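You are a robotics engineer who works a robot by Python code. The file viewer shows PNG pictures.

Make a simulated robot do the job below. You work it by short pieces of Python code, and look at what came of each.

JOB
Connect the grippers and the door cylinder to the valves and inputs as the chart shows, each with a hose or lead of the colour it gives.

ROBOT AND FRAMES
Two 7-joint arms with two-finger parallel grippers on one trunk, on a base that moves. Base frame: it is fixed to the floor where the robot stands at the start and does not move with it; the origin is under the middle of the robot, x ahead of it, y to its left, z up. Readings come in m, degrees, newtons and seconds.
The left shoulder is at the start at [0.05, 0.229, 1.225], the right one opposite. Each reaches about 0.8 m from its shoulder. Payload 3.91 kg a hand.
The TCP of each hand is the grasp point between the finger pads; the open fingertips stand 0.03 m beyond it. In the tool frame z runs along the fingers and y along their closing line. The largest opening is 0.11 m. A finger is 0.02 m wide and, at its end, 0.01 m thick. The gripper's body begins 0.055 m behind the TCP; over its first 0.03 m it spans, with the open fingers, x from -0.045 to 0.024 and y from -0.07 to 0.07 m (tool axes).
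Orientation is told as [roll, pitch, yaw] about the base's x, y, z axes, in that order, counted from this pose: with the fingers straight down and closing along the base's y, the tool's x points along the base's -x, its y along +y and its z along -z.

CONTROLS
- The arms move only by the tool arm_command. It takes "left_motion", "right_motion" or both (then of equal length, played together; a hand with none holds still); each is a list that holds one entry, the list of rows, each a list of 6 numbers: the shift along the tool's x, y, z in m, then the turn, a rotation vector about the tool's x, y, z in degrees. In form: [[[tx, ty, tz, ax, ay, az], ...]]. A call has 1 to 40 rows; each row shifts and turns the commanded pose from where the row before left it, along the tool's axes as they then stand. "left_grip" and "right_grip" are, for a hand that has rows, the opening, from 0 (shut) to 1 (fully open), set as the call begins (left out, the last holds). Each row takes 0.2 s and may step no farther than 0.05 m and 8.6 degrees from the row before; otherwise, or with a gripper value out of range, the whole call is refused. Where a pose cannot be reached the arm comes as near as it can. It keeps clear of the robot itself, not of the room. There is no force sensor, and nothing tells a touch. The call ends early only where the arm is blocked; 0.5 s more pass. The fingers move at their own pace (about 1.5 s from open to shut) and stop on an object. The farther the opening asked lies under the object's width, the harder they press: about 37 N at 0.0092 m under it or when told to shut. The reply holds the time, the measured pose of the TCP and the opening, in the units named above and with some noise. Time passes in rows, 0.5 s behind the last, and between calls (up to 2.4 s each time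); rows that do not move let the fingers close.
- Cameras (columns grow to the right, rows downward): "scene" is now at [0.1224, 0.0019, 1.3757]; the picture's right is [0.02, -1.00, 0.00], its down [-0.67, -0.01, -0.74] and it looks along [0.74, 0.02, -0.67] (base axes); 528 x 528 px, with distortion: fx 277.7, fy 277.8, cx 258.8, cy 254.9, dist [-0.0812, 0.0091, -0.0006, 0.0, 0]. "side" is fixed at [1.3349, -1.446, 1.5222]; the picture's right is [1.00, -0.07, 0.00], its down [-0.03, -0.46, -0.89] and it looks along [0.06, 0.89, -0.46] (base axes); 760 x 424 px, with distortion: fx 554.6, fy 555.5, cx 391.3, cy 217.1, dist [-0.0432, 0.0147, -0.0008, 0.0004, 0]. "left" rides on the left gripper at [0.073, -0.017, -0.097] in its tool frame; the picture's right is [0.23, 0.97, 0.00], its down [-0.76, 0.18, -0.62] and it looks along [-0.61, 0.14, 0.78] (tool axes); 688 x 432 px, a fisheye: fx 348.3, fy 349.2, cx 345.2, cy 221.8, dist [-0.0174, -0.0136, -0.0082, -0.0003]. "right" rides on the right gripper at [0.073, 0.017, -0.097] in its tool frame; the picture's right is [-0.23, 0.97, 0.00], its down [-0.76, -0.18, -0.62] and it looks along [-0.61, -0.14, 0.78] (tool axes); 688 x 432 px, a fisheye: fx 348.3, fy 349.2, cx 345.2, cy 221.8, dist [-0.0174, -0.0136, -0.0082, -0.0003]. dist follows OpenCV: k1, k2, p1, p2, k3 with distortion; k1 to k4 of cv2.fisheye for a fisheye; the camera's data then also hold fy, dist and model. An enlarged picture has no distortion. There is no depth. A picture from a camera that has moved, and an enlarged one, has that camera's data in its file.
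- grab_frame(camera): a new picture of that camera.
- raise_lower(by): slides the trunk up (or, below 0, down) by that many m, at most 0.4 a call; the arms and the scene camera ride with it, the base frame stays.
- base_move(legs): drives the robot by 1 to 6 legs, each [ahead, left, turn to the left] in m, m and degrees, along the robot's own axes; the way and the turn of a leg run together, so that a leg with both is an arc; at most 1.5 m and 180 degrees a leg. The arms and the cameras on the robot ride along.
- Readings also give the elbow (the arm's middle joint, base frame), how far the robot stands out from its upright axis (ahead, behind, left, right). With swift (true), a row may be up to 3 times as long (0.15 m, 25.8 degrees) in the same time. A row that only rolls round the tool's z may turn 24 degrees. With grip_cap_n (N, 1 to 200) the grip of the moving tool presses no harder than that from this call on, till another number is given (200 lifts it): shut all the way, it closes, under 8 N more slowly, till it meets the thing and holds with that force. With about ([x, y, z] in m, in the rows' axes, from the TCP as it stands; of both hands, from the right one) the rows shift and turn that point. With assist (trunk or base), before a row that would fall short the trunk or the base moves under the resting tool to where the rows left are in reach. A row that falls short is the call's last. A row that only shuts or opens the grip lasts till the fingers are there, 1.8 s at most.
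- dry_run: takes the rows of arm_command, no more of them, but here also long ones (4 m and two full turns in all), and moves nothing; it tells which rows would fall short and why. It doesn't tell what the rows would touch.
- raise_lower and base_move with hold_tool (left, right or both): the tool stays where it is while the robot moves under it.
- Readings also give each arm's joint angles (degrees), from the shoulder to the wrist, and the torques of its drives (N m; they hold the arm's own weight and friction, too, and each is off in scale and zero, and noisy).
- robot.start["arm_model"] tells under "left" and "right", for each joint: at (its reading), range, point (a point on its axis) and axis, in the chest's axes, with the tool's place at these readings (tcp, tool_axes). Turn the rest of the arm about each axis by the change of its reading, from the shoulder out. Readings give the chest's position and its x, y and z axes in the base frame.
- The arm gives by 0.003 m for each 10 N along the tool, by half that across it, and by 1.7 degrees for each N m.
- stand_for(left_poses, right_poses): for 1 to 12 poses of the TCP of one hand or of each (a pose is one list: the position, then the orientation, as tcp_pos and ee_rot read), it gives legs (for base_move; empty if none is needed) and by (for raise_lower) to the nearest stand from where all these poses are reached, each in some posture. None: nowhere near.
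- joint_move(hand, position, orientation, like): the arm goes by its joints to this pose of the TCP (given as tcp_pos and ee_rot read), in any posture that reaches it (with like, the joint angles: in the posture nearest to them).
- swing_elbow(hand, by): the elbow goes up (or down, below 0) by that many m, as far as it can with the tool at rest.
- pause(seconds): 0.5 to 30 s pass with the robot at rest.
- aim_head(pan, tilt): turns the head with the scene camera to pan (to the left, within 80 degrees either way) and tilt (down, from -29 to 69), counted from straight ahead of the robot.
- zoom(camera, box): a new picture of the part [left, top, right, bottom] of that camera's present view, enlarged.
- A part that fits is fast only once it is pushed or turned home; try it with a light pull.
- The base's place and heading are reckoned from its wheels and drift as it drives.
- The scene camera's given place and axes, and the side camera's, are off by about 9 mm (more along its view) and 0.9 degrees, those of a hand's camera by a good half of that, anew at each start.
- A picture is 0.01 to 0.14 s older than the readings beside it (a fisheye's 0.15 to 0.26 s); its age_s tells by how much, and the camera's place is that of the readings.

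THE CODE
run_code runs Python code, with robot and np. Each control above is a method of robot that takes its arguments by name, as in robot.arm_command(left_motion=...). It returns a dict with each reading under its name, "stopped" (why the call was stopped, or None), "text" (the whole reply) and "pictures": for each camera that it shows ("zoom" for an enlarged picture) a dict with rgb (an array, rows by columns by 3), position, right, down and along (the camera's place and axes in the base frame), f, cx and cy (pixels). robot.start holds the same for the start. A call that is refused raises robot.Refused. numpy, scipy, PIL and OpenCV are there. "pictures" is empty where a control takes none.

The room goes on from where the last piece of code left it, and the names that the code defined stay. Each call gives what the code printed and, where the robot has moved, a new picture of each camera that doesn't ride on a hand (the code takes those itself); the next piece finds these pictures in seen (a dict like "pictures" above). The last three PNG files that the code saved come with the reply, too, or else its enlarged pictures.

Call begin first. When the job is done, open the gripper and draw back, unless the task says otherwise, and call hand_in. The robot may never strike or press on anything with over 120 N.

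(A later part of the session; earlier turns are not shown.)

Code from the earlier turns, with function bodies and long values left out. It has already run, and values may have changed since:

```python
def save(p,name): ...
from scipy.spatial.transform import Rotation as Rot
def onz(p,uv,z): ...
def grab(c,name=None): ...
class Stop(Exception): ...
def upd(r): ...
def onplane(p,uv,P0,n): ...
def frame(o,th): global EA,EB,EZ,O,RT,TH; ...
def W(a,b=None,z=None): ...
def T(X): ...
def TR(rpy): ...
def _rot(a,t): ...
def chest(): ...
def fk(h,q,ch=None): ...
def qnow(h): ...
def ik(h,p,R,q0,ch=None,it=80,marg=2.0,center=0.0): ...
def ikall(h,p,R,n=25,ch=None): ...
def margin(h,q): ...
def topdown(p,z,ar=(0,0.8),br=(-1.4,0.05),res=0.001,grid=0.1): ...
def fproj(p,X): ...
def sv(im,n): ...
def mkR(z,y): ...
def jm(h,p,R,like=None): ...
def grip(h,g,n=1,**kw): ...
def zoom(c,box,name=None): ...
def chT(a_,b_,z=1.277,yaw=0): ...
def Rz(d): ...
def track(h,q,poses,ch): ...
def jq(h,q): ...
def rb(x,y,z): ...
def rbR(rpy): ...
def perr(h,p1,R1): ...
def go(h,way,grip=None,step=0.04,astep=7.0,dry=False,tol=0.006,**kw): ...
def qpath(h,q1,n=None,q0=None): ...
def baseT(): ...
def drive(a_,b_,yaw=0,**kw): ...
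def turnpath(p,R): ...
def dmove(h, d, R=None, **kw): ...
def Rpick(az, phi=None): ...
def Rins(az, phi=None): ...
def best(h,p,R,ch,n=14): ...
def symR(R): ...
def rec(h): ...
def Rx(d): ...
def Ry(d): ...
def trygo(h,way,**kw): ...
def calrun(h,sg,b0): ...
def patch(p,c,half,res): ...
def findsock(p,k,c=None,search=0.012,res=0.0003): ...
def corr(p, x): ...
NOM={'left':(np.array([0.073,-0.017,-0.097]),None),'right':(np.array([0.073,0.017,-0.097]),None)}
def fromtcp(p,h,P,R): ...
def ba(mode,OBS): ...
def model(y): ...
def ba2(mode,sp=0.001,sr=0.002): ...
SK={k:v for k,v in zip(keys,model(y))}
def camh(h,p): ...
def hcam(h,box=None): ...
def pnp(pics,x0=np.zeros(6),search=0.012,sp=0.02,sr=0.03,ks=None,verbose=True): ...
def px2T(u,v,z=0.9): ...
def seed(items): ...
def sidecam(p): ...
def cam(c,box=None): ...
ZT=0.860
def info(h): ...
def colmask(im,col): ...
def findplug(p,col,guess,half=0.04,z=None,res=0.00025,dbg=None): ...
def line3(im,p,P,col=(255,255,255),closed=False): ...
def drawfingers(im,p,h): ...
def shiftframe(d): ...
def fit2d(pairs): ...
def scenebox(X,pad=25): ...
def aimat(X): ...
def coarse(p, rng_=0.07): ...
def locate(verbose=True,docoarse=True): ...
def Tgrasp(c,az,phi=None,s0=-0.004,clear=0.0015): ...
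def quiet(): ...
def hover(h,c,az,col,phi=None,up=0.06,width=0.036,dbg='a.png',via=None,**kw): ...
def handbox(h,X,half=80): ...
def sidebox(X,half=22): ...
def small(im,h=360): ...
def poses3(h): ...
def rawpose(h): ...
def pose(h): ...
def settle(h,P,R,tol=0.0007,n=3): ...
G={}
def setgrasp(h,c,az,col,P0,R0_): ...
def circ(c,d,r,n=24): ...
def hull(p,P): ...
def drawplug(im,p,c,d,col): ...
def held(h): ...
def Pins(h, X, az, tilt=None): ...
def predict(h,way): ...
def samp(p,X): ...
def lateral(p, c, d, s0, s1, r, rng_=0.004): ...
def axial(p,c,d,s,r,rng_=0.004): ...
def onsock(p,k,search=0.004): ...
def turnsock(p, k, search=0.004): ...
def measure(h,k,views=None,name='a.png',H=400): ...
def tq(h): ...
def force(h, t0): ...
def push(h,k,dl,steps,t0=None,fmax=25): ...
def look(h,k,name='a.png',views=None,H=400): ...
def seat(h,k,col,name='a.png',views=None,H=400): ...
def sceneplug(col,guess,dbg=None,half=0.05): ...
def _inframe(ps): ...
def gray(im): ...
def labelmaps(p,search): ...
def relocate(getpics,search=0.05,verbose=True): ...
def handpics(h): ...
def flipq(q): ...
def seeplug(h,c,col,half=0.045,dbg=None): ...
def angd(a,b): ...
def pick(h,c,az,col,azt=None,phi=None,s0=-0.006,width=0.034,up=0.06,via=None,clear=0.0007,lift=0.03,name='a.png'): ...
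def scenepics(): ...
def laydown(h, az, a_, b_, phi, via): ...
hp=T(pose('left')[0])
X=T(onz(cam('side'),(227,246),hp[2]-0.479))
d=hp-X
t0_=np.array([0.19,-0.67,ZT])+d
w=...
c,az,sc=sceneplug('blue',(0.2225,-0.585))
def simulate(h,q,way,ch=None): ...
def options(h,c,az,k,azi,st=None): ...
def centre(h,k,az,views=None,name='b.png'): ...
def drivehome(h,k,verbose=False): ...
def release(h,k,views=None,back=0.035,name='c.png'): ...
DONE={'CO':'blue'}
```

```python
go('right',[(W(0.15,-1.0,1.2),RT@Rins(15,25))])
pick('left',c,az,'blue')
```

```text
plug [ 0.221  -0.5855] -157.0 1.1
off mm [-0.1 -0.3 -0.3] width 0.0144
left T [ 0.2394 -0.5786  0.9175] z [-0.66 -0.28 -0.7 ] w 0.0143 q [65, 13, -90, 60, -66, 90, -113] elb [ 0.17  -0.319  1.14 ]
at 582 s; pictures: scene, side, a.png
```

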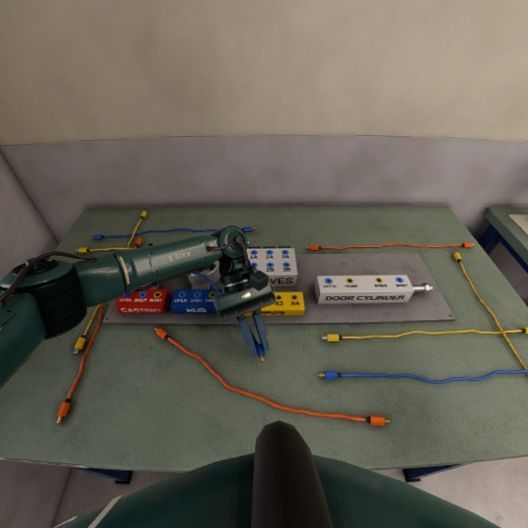

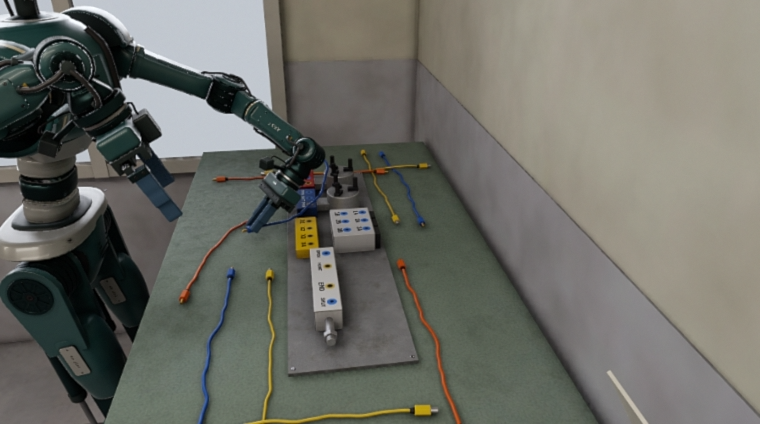

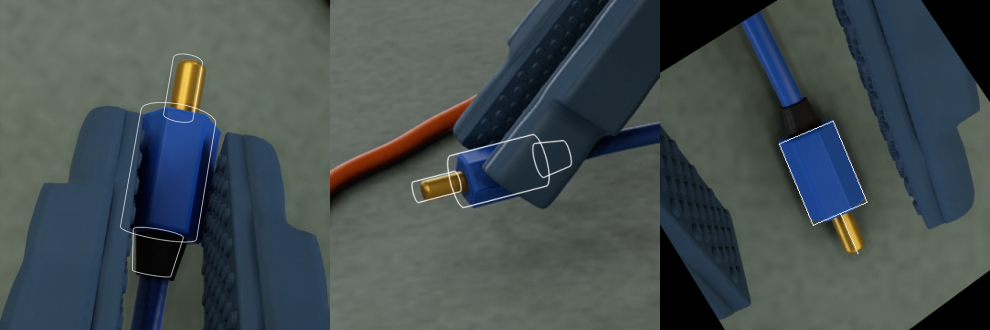

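```python
def setgrasp(h,c,az,col,P0,R0_):
    d=RT@np.array([np.cos(np.radians(az)),np.sin(np.radians(az)),0]);cc=R0_.T@(W(c)-P0);dd=R0_.T@d;cc[1]=YOFF[h];dd[1]=0;dd/=np.linalg.norm(dd)
    G[h]=dict(c=cc-0.001*dd,d=dd,col=col)
YOFF={'left':0.0006,'right':0.0}
G['left']['c']+=np.array([0,0.0006,0])-0.001*G['left']['d']
w=[(W(0.27,-0.56,1.02),RT@Rpick(-160,65)),Pins('left',(0.40,-0.54,1.04),12),Pins('left',(0.49,-0.55,1.0),10),Pins('left',SK['1A']+[0,0,0.03],10)]
if trygo('left',w,step=0.015,astep=4):
    info('left');centre('left','1A',10)
```

```text
left T [ 0.4603 -0.5783  0.9892] z [ 0.7   0.13 -0.71] w 0.0143 q [86, 5, -113, 71, -136, 65, -82] elb [ 0.2   -0.357  1.238]
  left port shift mm [-0.1 -1.  -0.7];  side port shift mm [ 0.  -0.  -0.1]; lat 0.7 (0.276) lat -1.0 (0.032)
  plug shift mm [-1.1 -1.1 -0.5] tip - port mm [-1.6 -0.3  5.2] axis [-0.002 -0.    -1.   ]
  left port shift mm [ 0.4 -1.4  0.1];  side port shift mm [-0.2 -0.  -0.1]; lat 1.2 (0.270) lat -0.5 (0.076)
  plug shift mm [-0.7 -1.4  0.4] tip - port mm [0.4 0.  4.1] axis [-0.002 -0.    -1.   ]
at 592 s; pictures: scene, side, b.png
```

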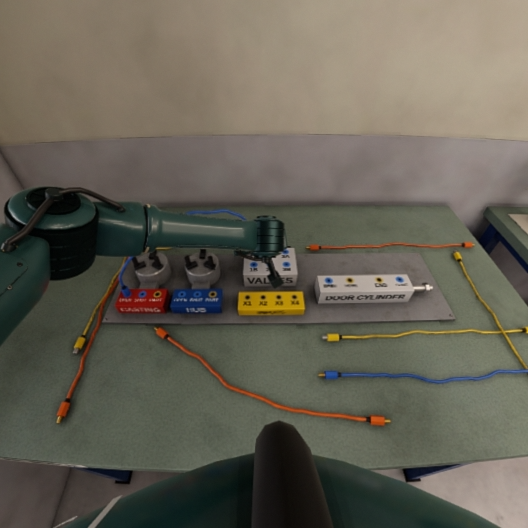

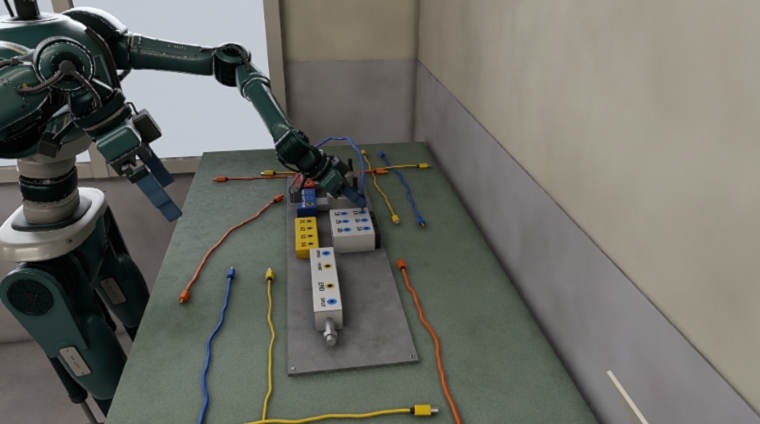

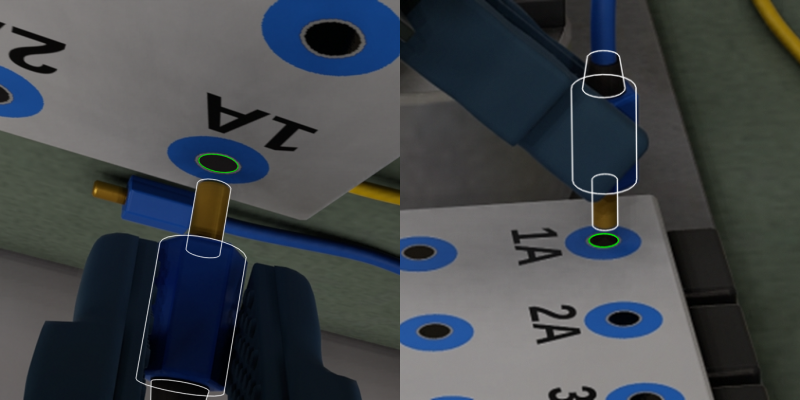

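```python
drivehome('left','1A');release('left','1A');info('left')
```

```text
push 3.3/0 0.8/-1 -0.8/-1 -2.2/-2 -3.2/-5 -5.3/-5 -5.6/-7 -6.5/-9 -7.1/-11 -10.7/-10 -11.8/-10 -11.9/-16 -11.9/-16 -12.0/-20
  pull -11.8/-17 -12.1/-16 -12.3/-11 -12.7/-7 -12.5/-4 -12.8/-1 -11.7/2 -12.0/5
left T [ 0.3723 -0.5911  1.0756] z [ 0.69  0.12 -0.71] w 0.0216 q [96, 11, -107, 97, -131, 81, -75] elb [ 0.197 -0.328  1.295]
at 609 s; pictures: scene, side, c.png
```

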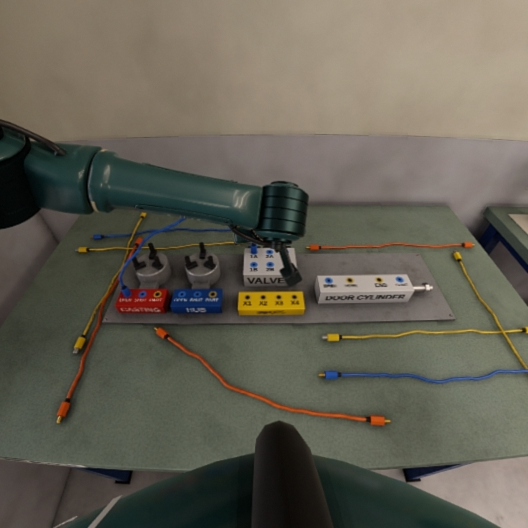

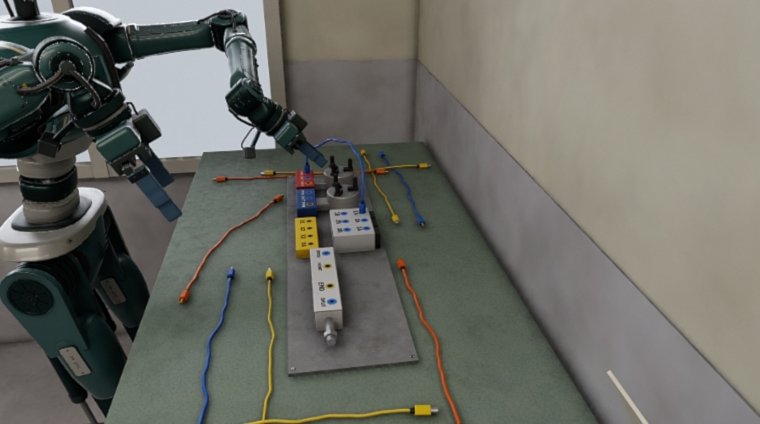

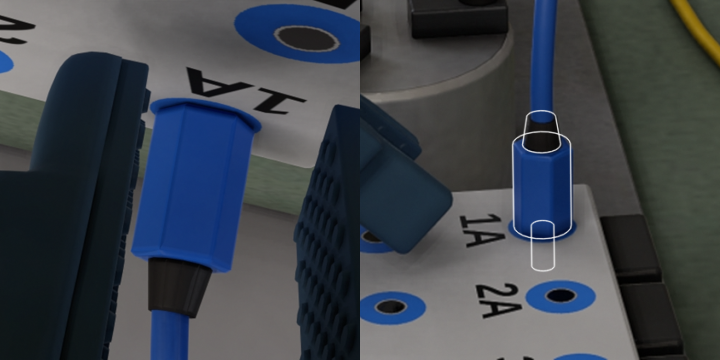

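```python
def park(h):
    sg=1 if h=='left' else -1;p,R=pose(h)
    go(h,[(p+[0,0,max(0,1.13-p[2])],R),(rb(0.36,0.40*sg,1.18),chest()[1]@Rins(-15*sg,15))])
park('left');info('left')
c,az,sc=sceneplug('blue',(0.195,-0.72));print(c,az,sc)
res=options('right',c,az,'DO',0);res=options('right',c,az,'DO',0,(-0.2,-0.7,1.277,0));quiet()
```

```text
left T [ 0.2009 -0.1958  1.1801] z [ 0.25 -0.07 -0.97] w 0.0216 q [112, 93, -93, 121, -84, 93, -165] elb [-0.102 -0.054  1.271]
[ 0.1825 -0.7272  0.867 ] 88.0 1.0406101942062378
right 1 err 0.0 margin 5 pick [53, 62, -95, 109, -74, 31, -67] ins [78, 38, -111, 106, -159, 61, -83] elbow b -1.11 -1.0
right -1 err 0.0 margin 22 pick [62, 64, -100, 114, 107, -32, 116] ins [81, 37, -116, 106, 21, -60, 101] elbow b -1.11 -1.0
right 1 err 0.0 margin 16 pick [57, 43, -96, 102, -89, 29, -45] ins [85, 15, -121, 89, -148, 59, -74] elbow b -1.15 -0.99
right -1 err 0.0 margin 21 pick [62, 42, -103, 102, 94, -26, 135] ins [89, 12, -126, 89, 34, -57, 111] elbow b -1.15 -0.98
at 612 s; pictures: scene, side
```

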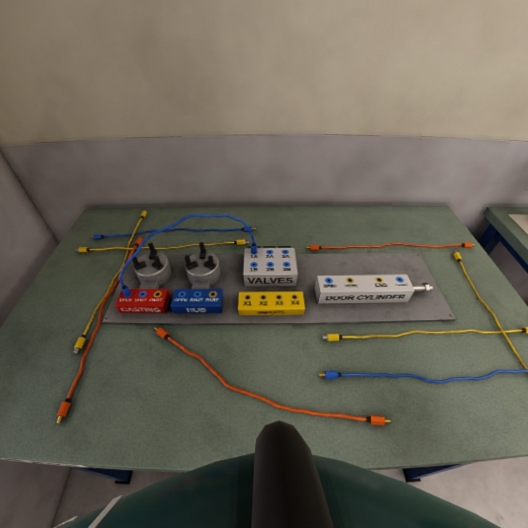

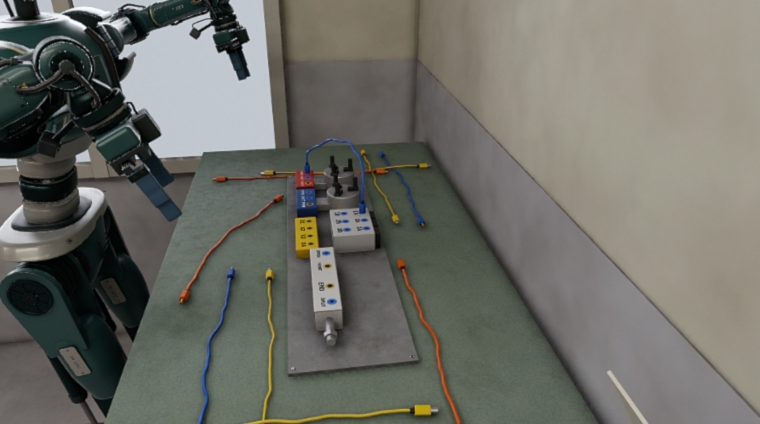

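```python
pick('right',c,az,'blue',via=[(W(0.22,-0.85,1.08),RT@Rins(-50,0))])
w=[(W(0.22,-0.73,0.99),RT@Rpick(95,65)),Pins('right',(0.30,-0.735,1.0),-45),Pins('right',SK['DO']+[0,0,0.04],-20)]
if trygo('right',w,step=0.015,astep=4):
    info('right');centre('right','DO',-20)
```

```text
plug [ 0.1837 -0.7248] 89.0 1.1
off mm [-0.5  0.6  0.4] width 0.0147
right T [ 0.1844 -0.7438  0.9194] z [ 0.03  0.7  -0.71] w 0.0147 q [60, 63, -98, 113, 105, -32, 118] elb [ 0.017 -1.091  1.19 ]
right T [ 0.3668 -0.7437  0.9956] z [ 0.66 -0.24 -0.71] w 0.0147 q [97, 25, -125, 106, 41, -73, 120] elb [ 0.171 -0.943  1.293]
  right port shift mm [-0.7 -1.  -0.4];  side port shift mm [-0.  0.  0.]; lat 0.5 (0.146) lat -0.8 (0.129)
  plug shift mm [-0.8 -0.2 -0.6] tip - port mm [-1.7  1.1  4.6] axis [ 0.002 -0.003 -1.   ]
  right port shift mm [-0.7 -0.6 -0.9];  side port shift mm [-0.1  0.   0. ]; lat 0.1 (0.142) lat -1.1 (0.128)
  plug shift mm [-1.   0.4 -1.5] tip - port mm [-0.2 -0.5  4. ] axis [ 0.002 -0.003 -1.   ]
at 632 s; pictures: scene, side, a.png, b.png
```

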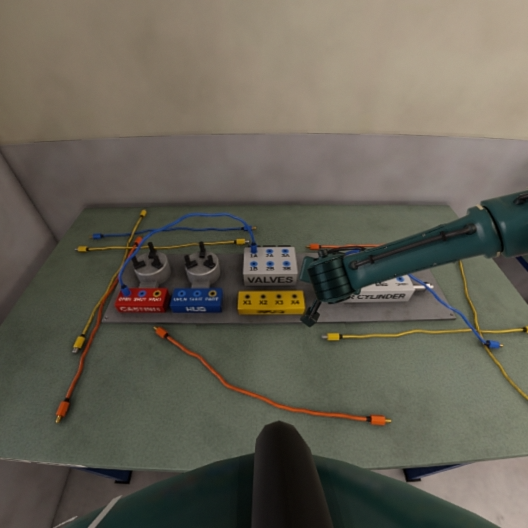

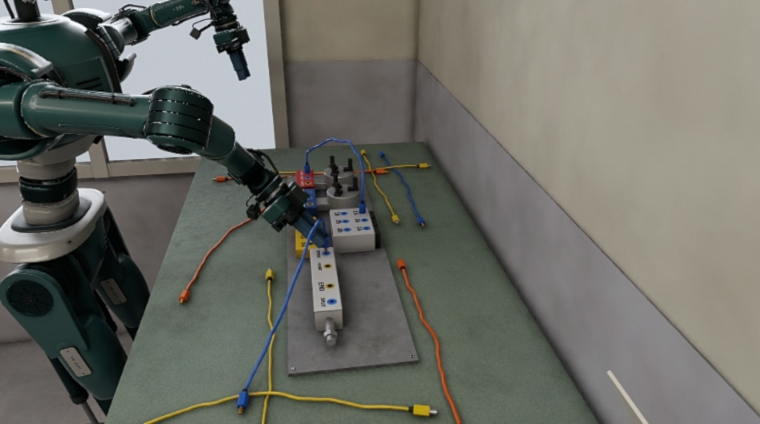

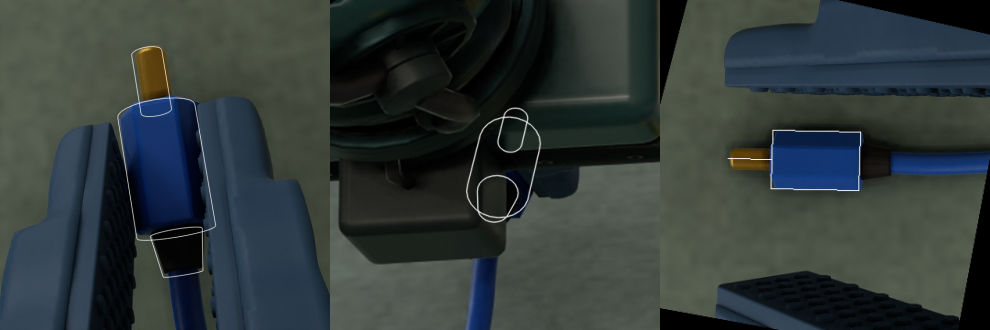

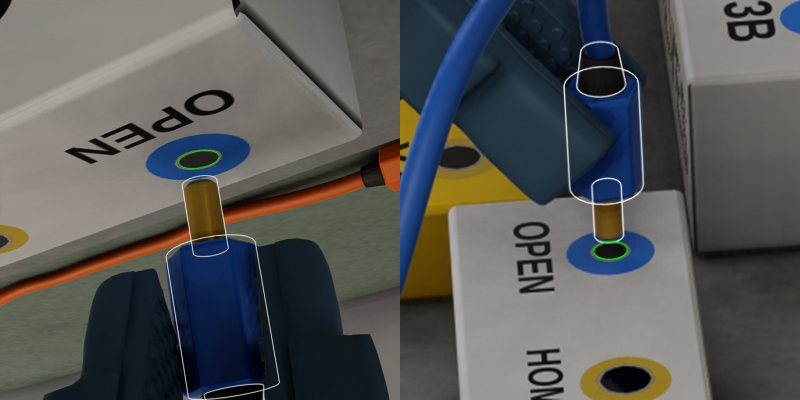

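```python
drivehome('right','DO');release('right','DO');park('right');info('right')
c,az,sc=sceneplug('blue',(0.225,-1.15),dbg='a.png');print(c,az,sc)
save(cam('side',[150,330,350,424]),'b.png')
```

```text
push 2.2/-0 0.0/0 -1.6/-1 -4.1/-4 -4.3/-5 -6.4/-4 -6.2/-7 -7.1/-11 -8.0/-13 -10.7/-11 -12.8/-13 -12.6/-19
  pull -13.0/-11 -12.8/-8 -12.7/-3 -13.0/-1 -13.0/-0 -13.2/5
right T [ 0.196  -0.9929  1.1797] z [ 0.25  0.07 -0.97] w 0.0217 q [122, 92, -102, 122, 96, -93, 15] elb [-0.107 -1.132  1.271]
[ 0.245  -1.1775  0.867 ] 147.0 0.12210462987422943
at 649 s; pictures: scene, side, c.png, a.png, b.png
```

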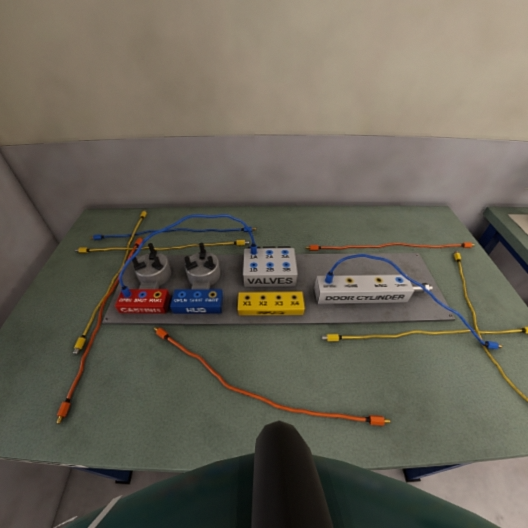

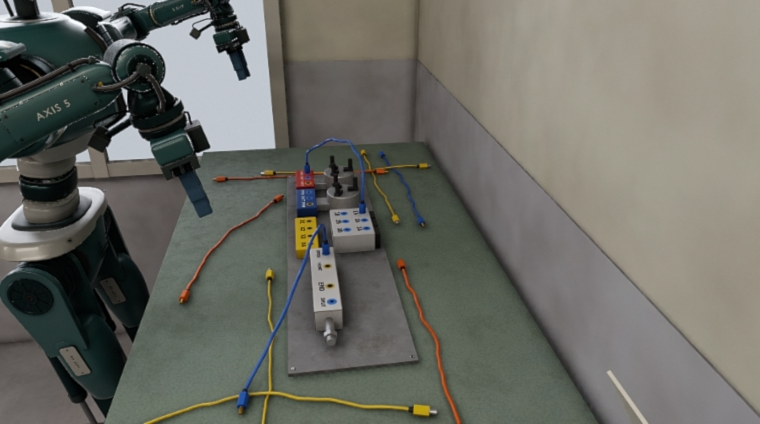

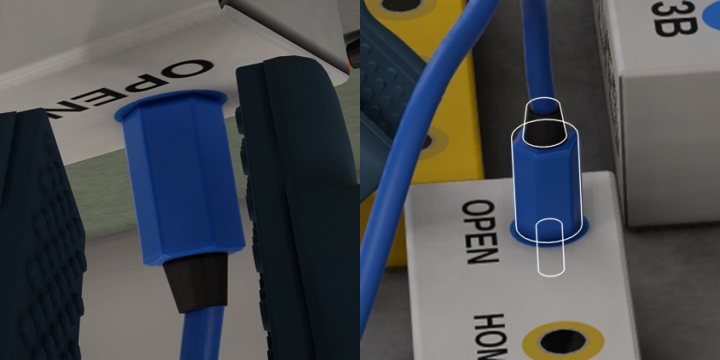

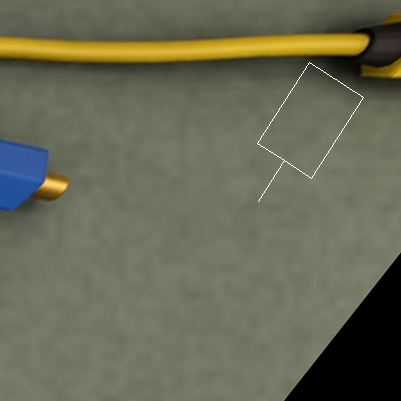

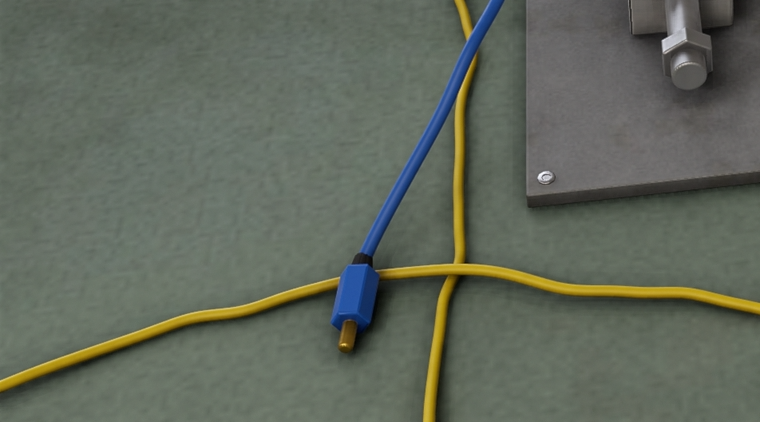

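```python
c,az,sc=findplug(cam('side',sidebox(W(0.228,-1.1,ZT),28)),'blue',(0.228,-1.1),dbg='a.png');print(c,az,sc)
c,az,sc=sceneplug('blue',(0.228,-1.1));print(c,az,sc)
az=-108
for st in [(-0.13,-0.72,1.277,0),(-0.13,-0.80,1.277,0)]:
    print(st);options('right',c,az,'2A',0,st)
options('left',c,az,'2A',0,(-0.14,-0.88,1.277,0));
```

```text
Traceback (most recent call last):
  File "code111", line 2, in <module>
    c,az,sc=findplug(cam('side',sidebox(W(0.228,-1.1,ZT),28)),'blue',(0.228,-1.1),dbg='a.png');print(c,az,sc)
                     ~~~^^^^^^^^^^^^^^^^^^^^^^^^^^^^^^^^^^^^^
  File "code57", line 14, in cam
    p=grab(c) if box is None else zoom(c,box)
                                  ~~~~^^^^^^^
  File "code17", line 5, in zoom
    p=robot.zoom(camera=c,box=[int(x) for x in box])['pictures']['zoom']
      ~~~~~~~~~~^^^^^^^^^^^^^^^^^^^^^^^^^^^^^^^^^^^^
Refused: 435 is not a number from 0 to 424
at 649 s; pictures: none, as the robot has not moved
```

```python
SZ={'side':(760,424),'scene':(528,528),'left':(688,432),'right':(688,432)}
def zoom(c,box,name=None):
    w_,h_=SZ[c];b=[int(np.clip(box[0],0,w_-20)),int(np.clip(box[1],0,h_-20)),int(np.clip(box[2],20,w_)),int(np.clip(box[3],20,h_))]
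    p=robot.zoom(camera=c,box=b)['pictures']['zoom']
    if name: save(p,name)
    return p
c,az,sc=sceneplug('blue',(0.228,-1.1),dbg='a.png');print(c,az,sc)
az=-108
for st in [(-0.13,-0.72,1.277,0),(-0.13,-0.80,1.277,0)]:
    print(st);options('right',c,az,'2A',0,st)
options('left',c,az,'2A',0,(-0.14,-0.88,1.277,0));
```

```text
[ 0.2318 -1.098   0.867 ] -99.0 0.8965231776237488
(-0.13, -0.72, 1.277, 0)
right 1 err 0.136 margin 2 pick [73, 44, -115, 96, -118, 100, 170] ins [29, -18, -14, 61, -162, 41, 170] elbow b -1.18 -0.85
right -1 err 0.0 margin 7 pick [76, 43, -120, 96, 65, -97, -9] ins [70, -11, -100, 54, 30, -63, 87] elbow b -1.17 -0.87
(-0.13, -0.8, 1.277, 0)
right 1 none
right -1 err 0.038 margin 2 pick [77, 31, -121, 94, 73, -99, 0] ins [60, -21, -81, 39, 13, -62, 76] elbow b -1.2 -0.9
left 1 err 0.0 margin 12 pick [57, -3, -93, 64, -81, 43, -58] ins [82, 46, -116, 90, -152, 39, -94] elbow b -0.68 -0.43
left -1 err 0.0 margin 21 pick [56, -2, -90, 64, 96, -45, 123] ins [80, 47, -112, 90, 28, -39, 83] elbow b -0.68 -0.42
at 649 s; pictures: a.png
```

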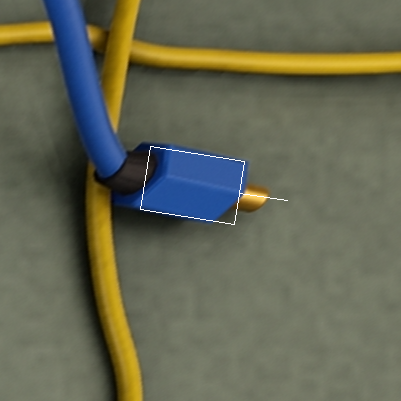

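```python
drive(-0.125,-0.70);upd(robot.aim_head(pan=0,tilt=48));relocate(scenepics,0.03)
pick('right',(0.229,-1.10),-102,'blue',s0=-0.004,clear=0.001,via=[(W(0.25,-1.08,1.08),RT@Rins(60,0))],lift=0.025)
```

```text
base [-0.1203 -0.6988 -0.5658]
coarse [ 7.478  0.    -0.002  0.   ]
fine 20 labels [-0.0004 -0.0003 -0.0208] median err 0.0001 base [-0.1205 -0.697  -0.5451]
plug [ 0.2325 -1.095 ] -98.0 0.88
off mm [ 0.2 -0.2  0.2] width 0.0147
right T [ 0.2353 -1.077   0.9151] z [-0.09 -0.7  -0.71] w 0.0147 q [84, 48, -127, 107, 60, -96, -13] elb [ 0.141 -1.15   1.239]
at 661 s; pictures: scene, side, a.png
```

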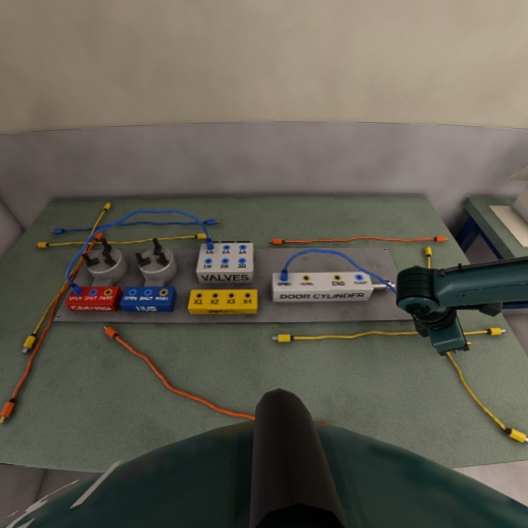

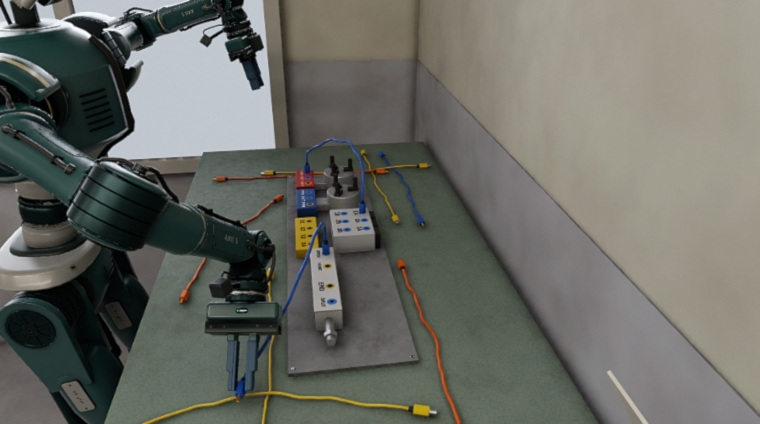

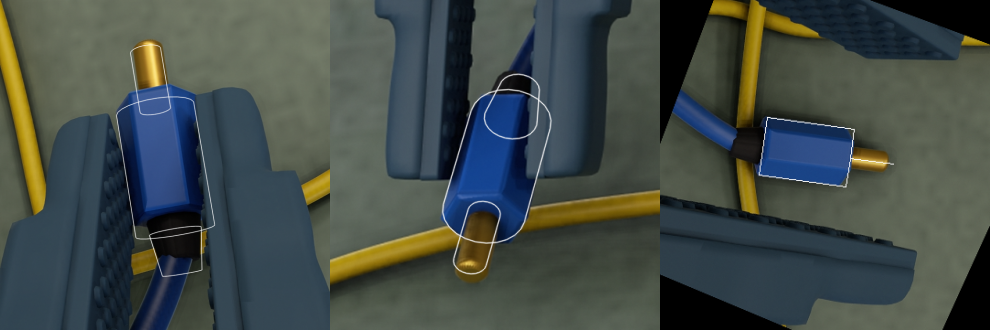

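```python
def fitheld(h,name='b.png',other='side',rng_=0.006,apply=True):
    col=G[h]['col'];rp=0.0045 if col=='yellow' else 0.003
    upd(robot.pause(seconds=0.5));cw,dw=held(h)
    ps=[cam(h,handbox(h,cw,75))]
    if other=='side': ps.append(cam('side',sidebox(cw,22)))
    else: ps.append(cam(other,handbox(other,cw,max(30,350*0.035/np.linalg.norm(cw-pose(other)[0]-pose(other)[1]@NOM[other][0])))))
    c2,d2=cw.copy(),dw.copy()
    for it,rg in enumerate((rng_,0.0015)):
        pts=[]
        for s0,s1,r in ((0.0155,0.021,rp),(-0.0185,-0.0145,0.0043)):
            A=[];b_=[]
            for j,p in enumerate(ps):
                t,o,sc,v=lateral(p,c2,d2,s0,s1,r,rg if j else 0.002);A.append(t);b_.append(o)
            dl=np.linalg.lstsq(np.r_[np.array(A+[d2]),0.03*np.eye(3)],np.r_[b_,0,0,0,0],rcond=None)[0];pts.append(c2+d2*(s0+s1)/2+dl)
        d2=pts[0]-pts[1];d2/=np.linalg.norm(d2);c2=pts[0]-0.01825*d2
        tip=c2+0.024*d2;v=tip-ps[0]['position'];v/=np.linalg.norm(v);cs=abs(v@d2)
        ds,sc=axial(ps[0],c2,d2,0.024+0.8*rp*cs/np.sqrt(1-cs*cs),rp,0.004 if it==0 else 0.0015);c2=c2+ds*d2
    P,R=pose(h);cn,dn=R.T@(c2-P),R.T@d2
    print('held: c',(cn*1e3).round(1),'was',(G[h]['c']*1e3).round(1),'phi %.1f was %.1f'%(np.degrees(np.arctan2(dn[0],dn[2])),np.degrees(np.arctan2(G[h]['d'][0],G[h]['d'][2]))),'side tilt %.1f'%np.degrees(np.arcsin(dn[1])))
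    ims=[]
    for p in ps:
        im=p['rgb'].copy();drawplug(im,p,c2,d2,col)
        if im.shape[1]>im.shape[0]: m=(im.shape[1]-im.shape[0])//2;im=im[:,m:m+im.shape[0]]
        ims.append(small(im,400))
    sv(np.hstack(ims),name)
    dn[1]=0;dn/=np.linalg.norm(dn);G[h]['fit']=(cn,dn)
    if apply: G[h]['c'],G[h]['d']=cn,dn
w=[(W(0.24,-1.03,1.0),RT@Rpick(-105,65)),Pins('right',(0.27,-0.94,1.05),45),Pins('right',(0.30,-0.85,1.07),-10)]
trygo('right',w,step=0.015,astep=4);info('right');fitheld('right',apply=False)
```

```text
skip right hand would fall short: row 18, 19, 20, 21, 22, 23 (row 18: joint 4 at its end (1 is at the shoulder); short by 0.006 m and 3.0 degrees; another posture of
right T [ 0.2353 -1.077   0.9151] z [-0.09 -0.7  -0.71] w 0.0147 q [84, 48, -127, 107, 60, -96, -13] elb [ 0.141 -1.15   1.239]
held: c [-0.4  0.4 28.5] was [-3.7  0.  28. ] phi 32.1 was 45.4 side tilt -0.7
at 661 s; pictures: scene, side, b.png
```

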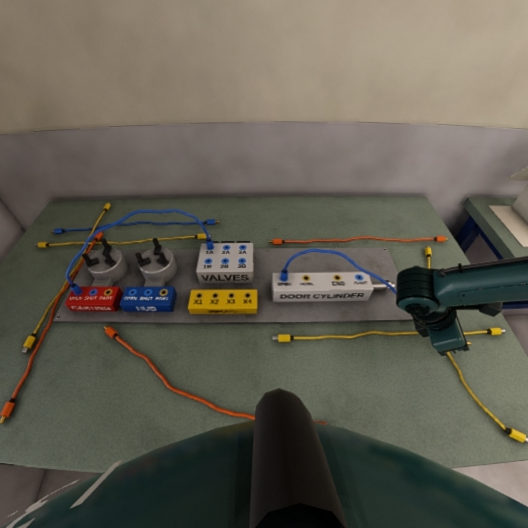

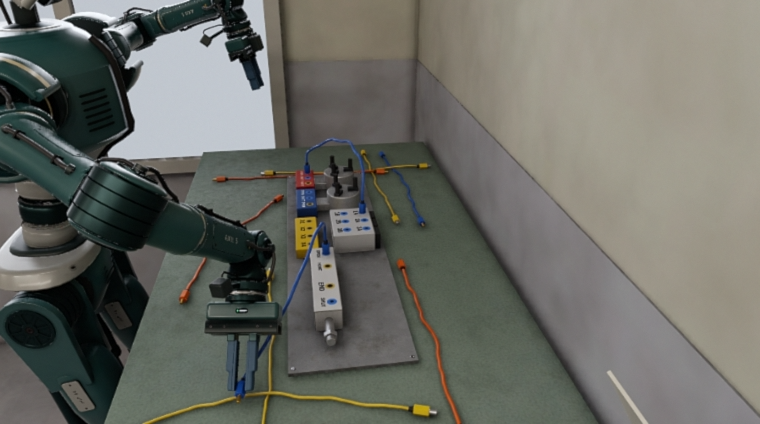

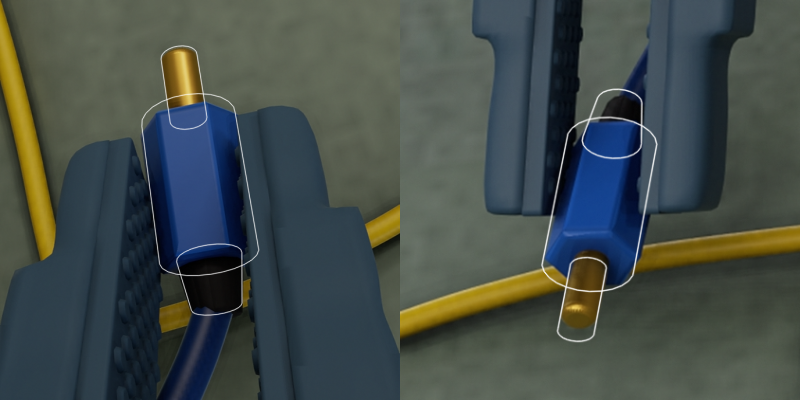

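```python
w=[(W(0.26,-1.04,1.0),RT@Rpick(-105,65)),Pins('right',(0.34,-0.95,1.04),45),Pins('right',(0.37,-0.83,1.09),-10)]
if trygo('right',w,step=0.015,astep=4): info('right');fitheld('right',apply=False)
```

```text
right T [ 0.3468 -0.825   1.1312] z [ 0.7  -0.12 -0.7 ] w 0.0147 q [91, 37, -93, 126, 44, -94, 98] elb [ 0.187 -1.1    1.279]
held: c [-1.2  0.5 27.1] was [-3.7  0.  28. ] phi 40.1 was 45.4 side tilt -0.2
at 671 s; pictures: scene, side, b.png
```

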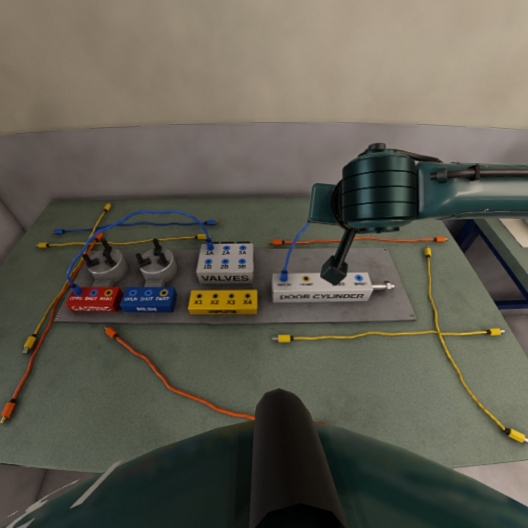

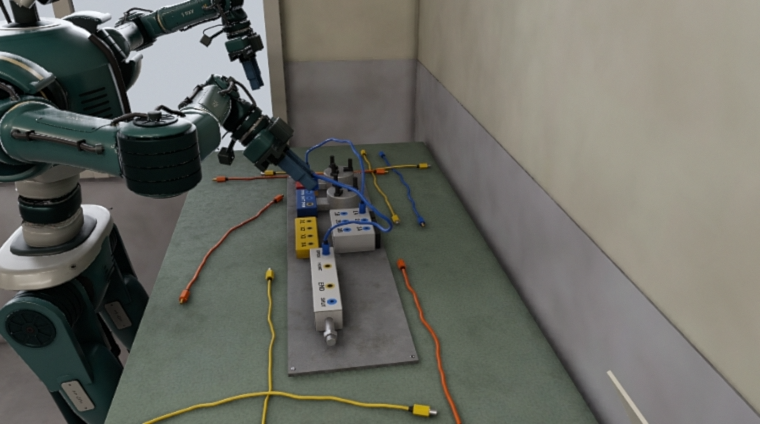

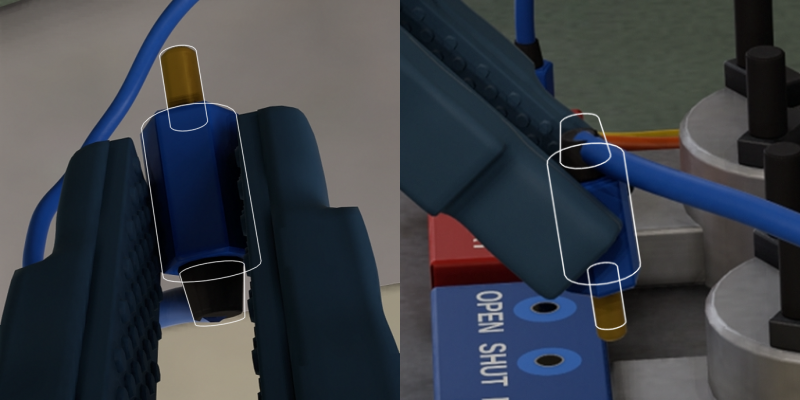

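```python
G['right']['c'],G['right']['d']=G['right']['fit']
w=[Pins('right',(0.42,-0.70,1.07),0),Pins('right',SK['2A']+[0,-0.005,0.06],5),Pins('right',SK['2A']+[0,0,0.02],5)]
if trygo('right',w,step=0.012,astep=4): info('right');fitheld('right',apply=False,rng_=0.003)
```

```text
right T [ 0.4625 -0.6168  0.9766] z [ 0.64  0.06 -0.76] w 0.0147 q [75, -3, -99, 65, 39, -64, 79] elb [ 0.224 -0.894  1.194]
held: c [ 0.1  0.6 26.5] was [-1.2  0.5 27.1] phi 34.1 was 40.1 side tilt -0.6
at 677 s; pictures: scene, side, b.png
```

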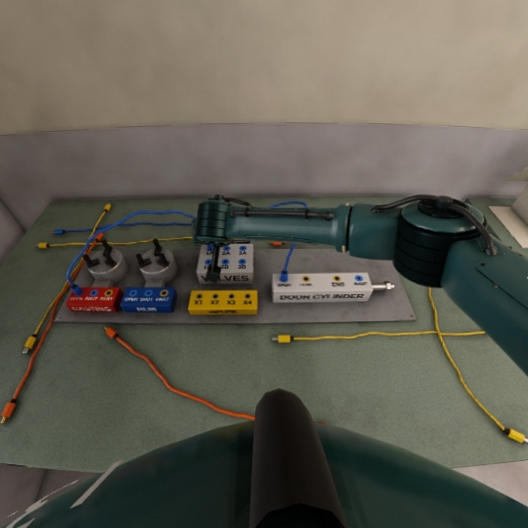

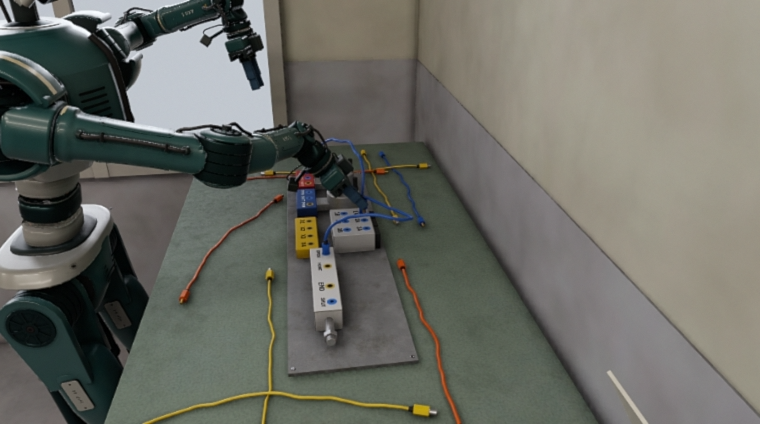

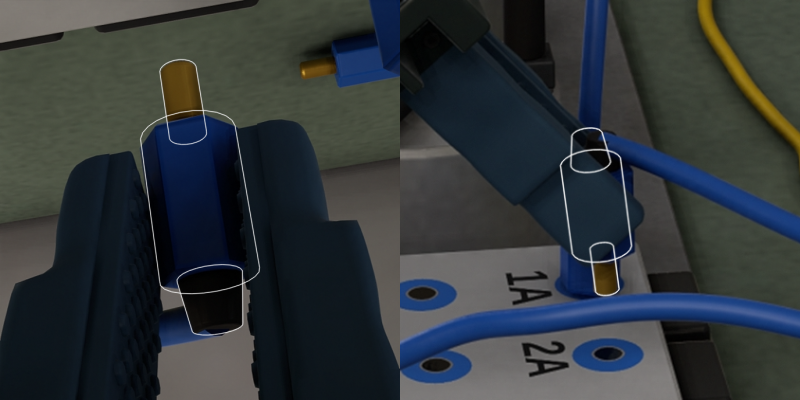

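```python
centre('right','2A',5);
```

```text
right port shift mm [-0.1 -0.5 -0.2];  side port shift mm [-0.1 -0.  -0.1]; lat 0.5 (0.176) lat -2.5 (0.006)
  plug shift mm [-2.5 -0.5  1.2] tip - port mm [-1.7 -0.   5.3] axis [-0. -0. -1.]
  right port shift mm [-0.2 -1.2 -0.2];  side port shift mm [-0.3  0.  -0. ]; lat 1.2 (0.177) lat -3.0 (0.007)
  plug shift mm [-3.2 -1.2  1.4] tip - port mm [-0.7 -0.4  4.7] axis [-0. -0. -1.]
  right port shift mm [-0.5 -1.1 -0.8];  side port shift mm [-0.2  0.  -0. ]; lat 1.1 (0.187) lat -3.5 (0.005)
  plug shift mm [-3.6 -1.1  0.8] tip - port mm [ 0.4 -0.4  4.6] axis [-0. -0. -1.]
at 681 s; pictures: scene, side, b.png
```

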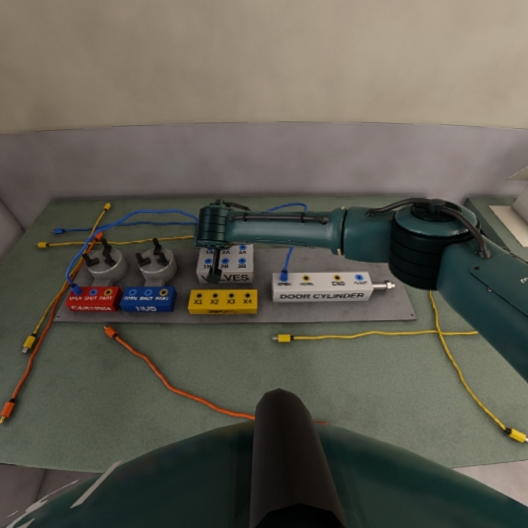

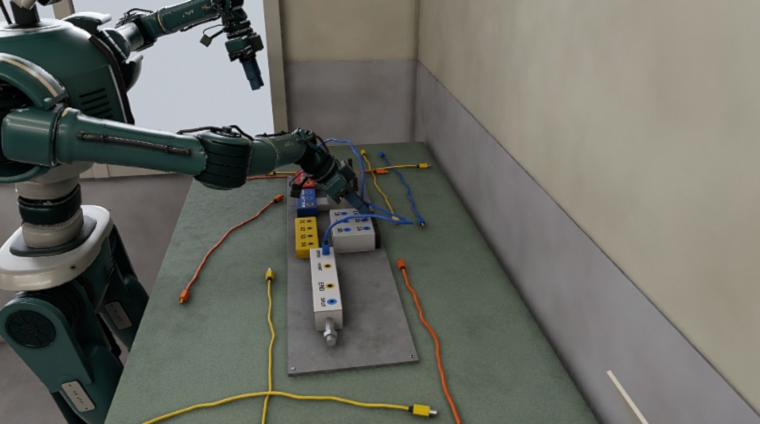

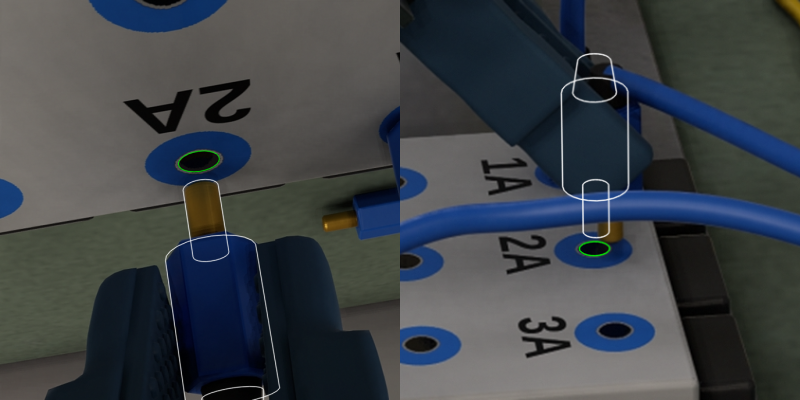

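```python
def measure(h,k,views=None,name='a.png',H=400):
    col=G[h]['col'];rp=0.0045 if col=='yellow' else 0.003
    cw,dw=held(h);tip=cw+0.024*dw;mid=(tip+W(SK[k]))/2-0.008*dw
    ps=[]
    for v in (views or [h,'side']):
        if v=='side': p=cam('side',sidebox(mid,20))
        elif v=='scene': 
            p0=cam('scene');uv=fproj(p0,mid)[0];p=cam('scene',[uv[0]-22,uv[1]-22,uv[0]+22,uv[1]+22])
        else:
            dist=np.linalg.norm(mid-pose(v)[0]-pose(v)[1]@NOM[v][0]);p=cam(v,handbox(v,mid,max(30,350*0.033/dist)))
        p,sh=turnsock(p,k);ps.append(p)
        print(' ',v,'port',None if sh is None else (sh*1e3).round(1),end=';')
    A=[];bb=[];weak=False
    for p in ps:
        cand=[lateral(p,cw,dw,s0,s1,rp) for s0,s1 in ((0.015,0.021),(0.0195,0.0228),(0.0135,0.017))]
        t,o,sc,v=max(cand,key=lambda x:x[2]);print(' lat %.1f (%.3f)'%(o*1e3,sc),end='')
        if sc<0.025: weak=True;continue
        A.append(t);bb.append(o)
    A=np.array(A+[dw]);dl=np.linalg.lstsq(np.r_[A,0.08*np.eye(3)],np.r_[bb,0,0,0,0],rcond=None)[0]
    c2=cw+dl;p=ps[0];v=tip-p['position'];v/=np.linalg.norm(v);cs=abs(v@dw);ext=0.8*rp*cs/np.sqrt(1-cs*cs)
    ds,sc=axial(p,c2,dw,0.024+ext,rp,0.003);c2=c2+ds*dw
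    tip2=T(c2+0.024*dw);err=tip2-SK[k];print(' | shift',(RT.T@(c2-cw)*1e3).round(1),'tip-port',(err*1e3).round(1))
    ims=[]
    for p in ps:
        im=p['rgb'].copy();drawplug(im,p,c2,dw,col);line3(im,p,circ(W(SK[k]),EZ,rp+0.0005),(0,255,0),True)
        if im.shape[1]>im.shape[0]: m=(im.shape[1]-im.shape[0])//2;im=im[:,m:m+im.shape[0]]
        ims.append(small(im,H))
    if name: sv(np.hstack(ims),name)
    if weak: raise Stop('pin not seen clearly')
    return err,c2-cw
centre('right','2A',5);
```

```text
right port [-0.  -0.6 -0.1];  side port [ 0.  -0.  -0.1]; lat 0.7 (0.176) lat -4.9 (0.011) | shift [-0.  -0.7  0. ] tip-port [-0.6 -0.2  5.1]
Traceback (most recent call last):
  File "code118", line 32, in <module>
    centre('right','2A',5);
    ~~~~~~^^^^^^^^^^^^^^^^
  File "code104", line 26, in centre
    err,dl=measure(h,k,views,name)
           ~~~~~~~^^^^^^^^^^^^^^^^
  File "code118", line 30, in measure
    if weak: raise Stop('pin not seen clearly')
             ^^^^^^^^^^^^^^^^^^^^^^^^^^^^^^^^^^
Stop: pin not seen clearly
at 682 s; pictures: scene, side, b.png
```

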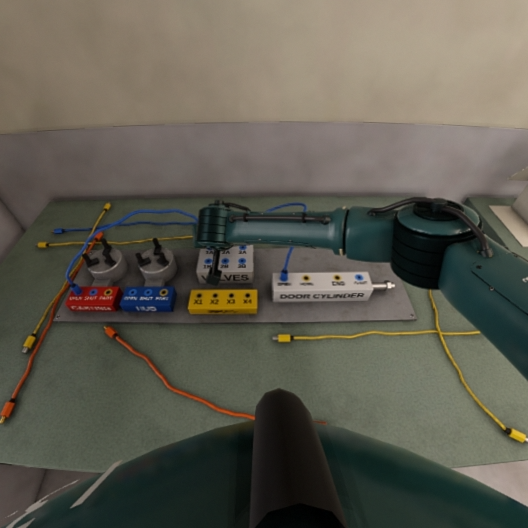

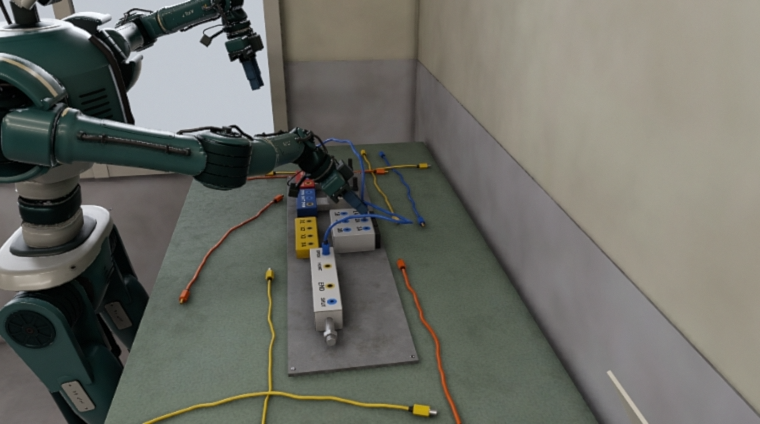

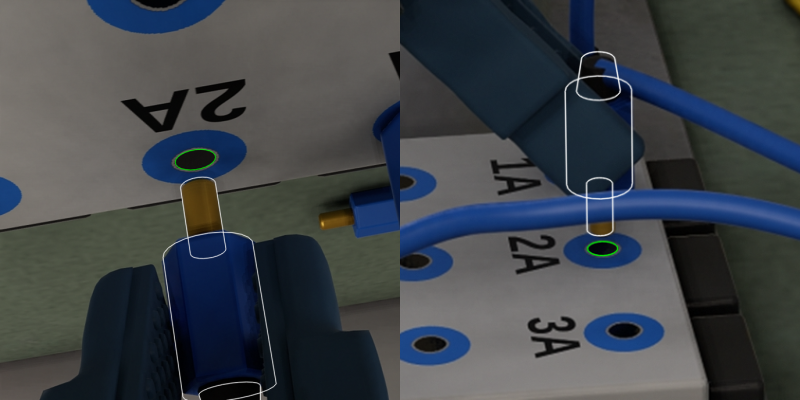

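```python
G['right']['dl']=RT@np.array([0,-0.0007,0]);G['right']['err']=np.array([-0.0008,-0.0002,0.005])
drivehome('right','2A');release('right','2A');park('right')
save(cam('side',[300,170,440,270]),'a.png')
```

```text
push 3.4/-0 1.4/1 -0.8/-1 -1.8/-3 -2.9/-6 -5.1/-7 -6.2/-8 -6.9/-12 -7.4/-13 -9.9/-13 -11.6/-12 -12.0/-16 -11.6/-23
  pull -11.6/-17 -11.8/-12 -11.7/-8 -11.9/-4 -11.7/0 -12.0/4
at 701 s; pictures: scene, side, c.png, a.png
```

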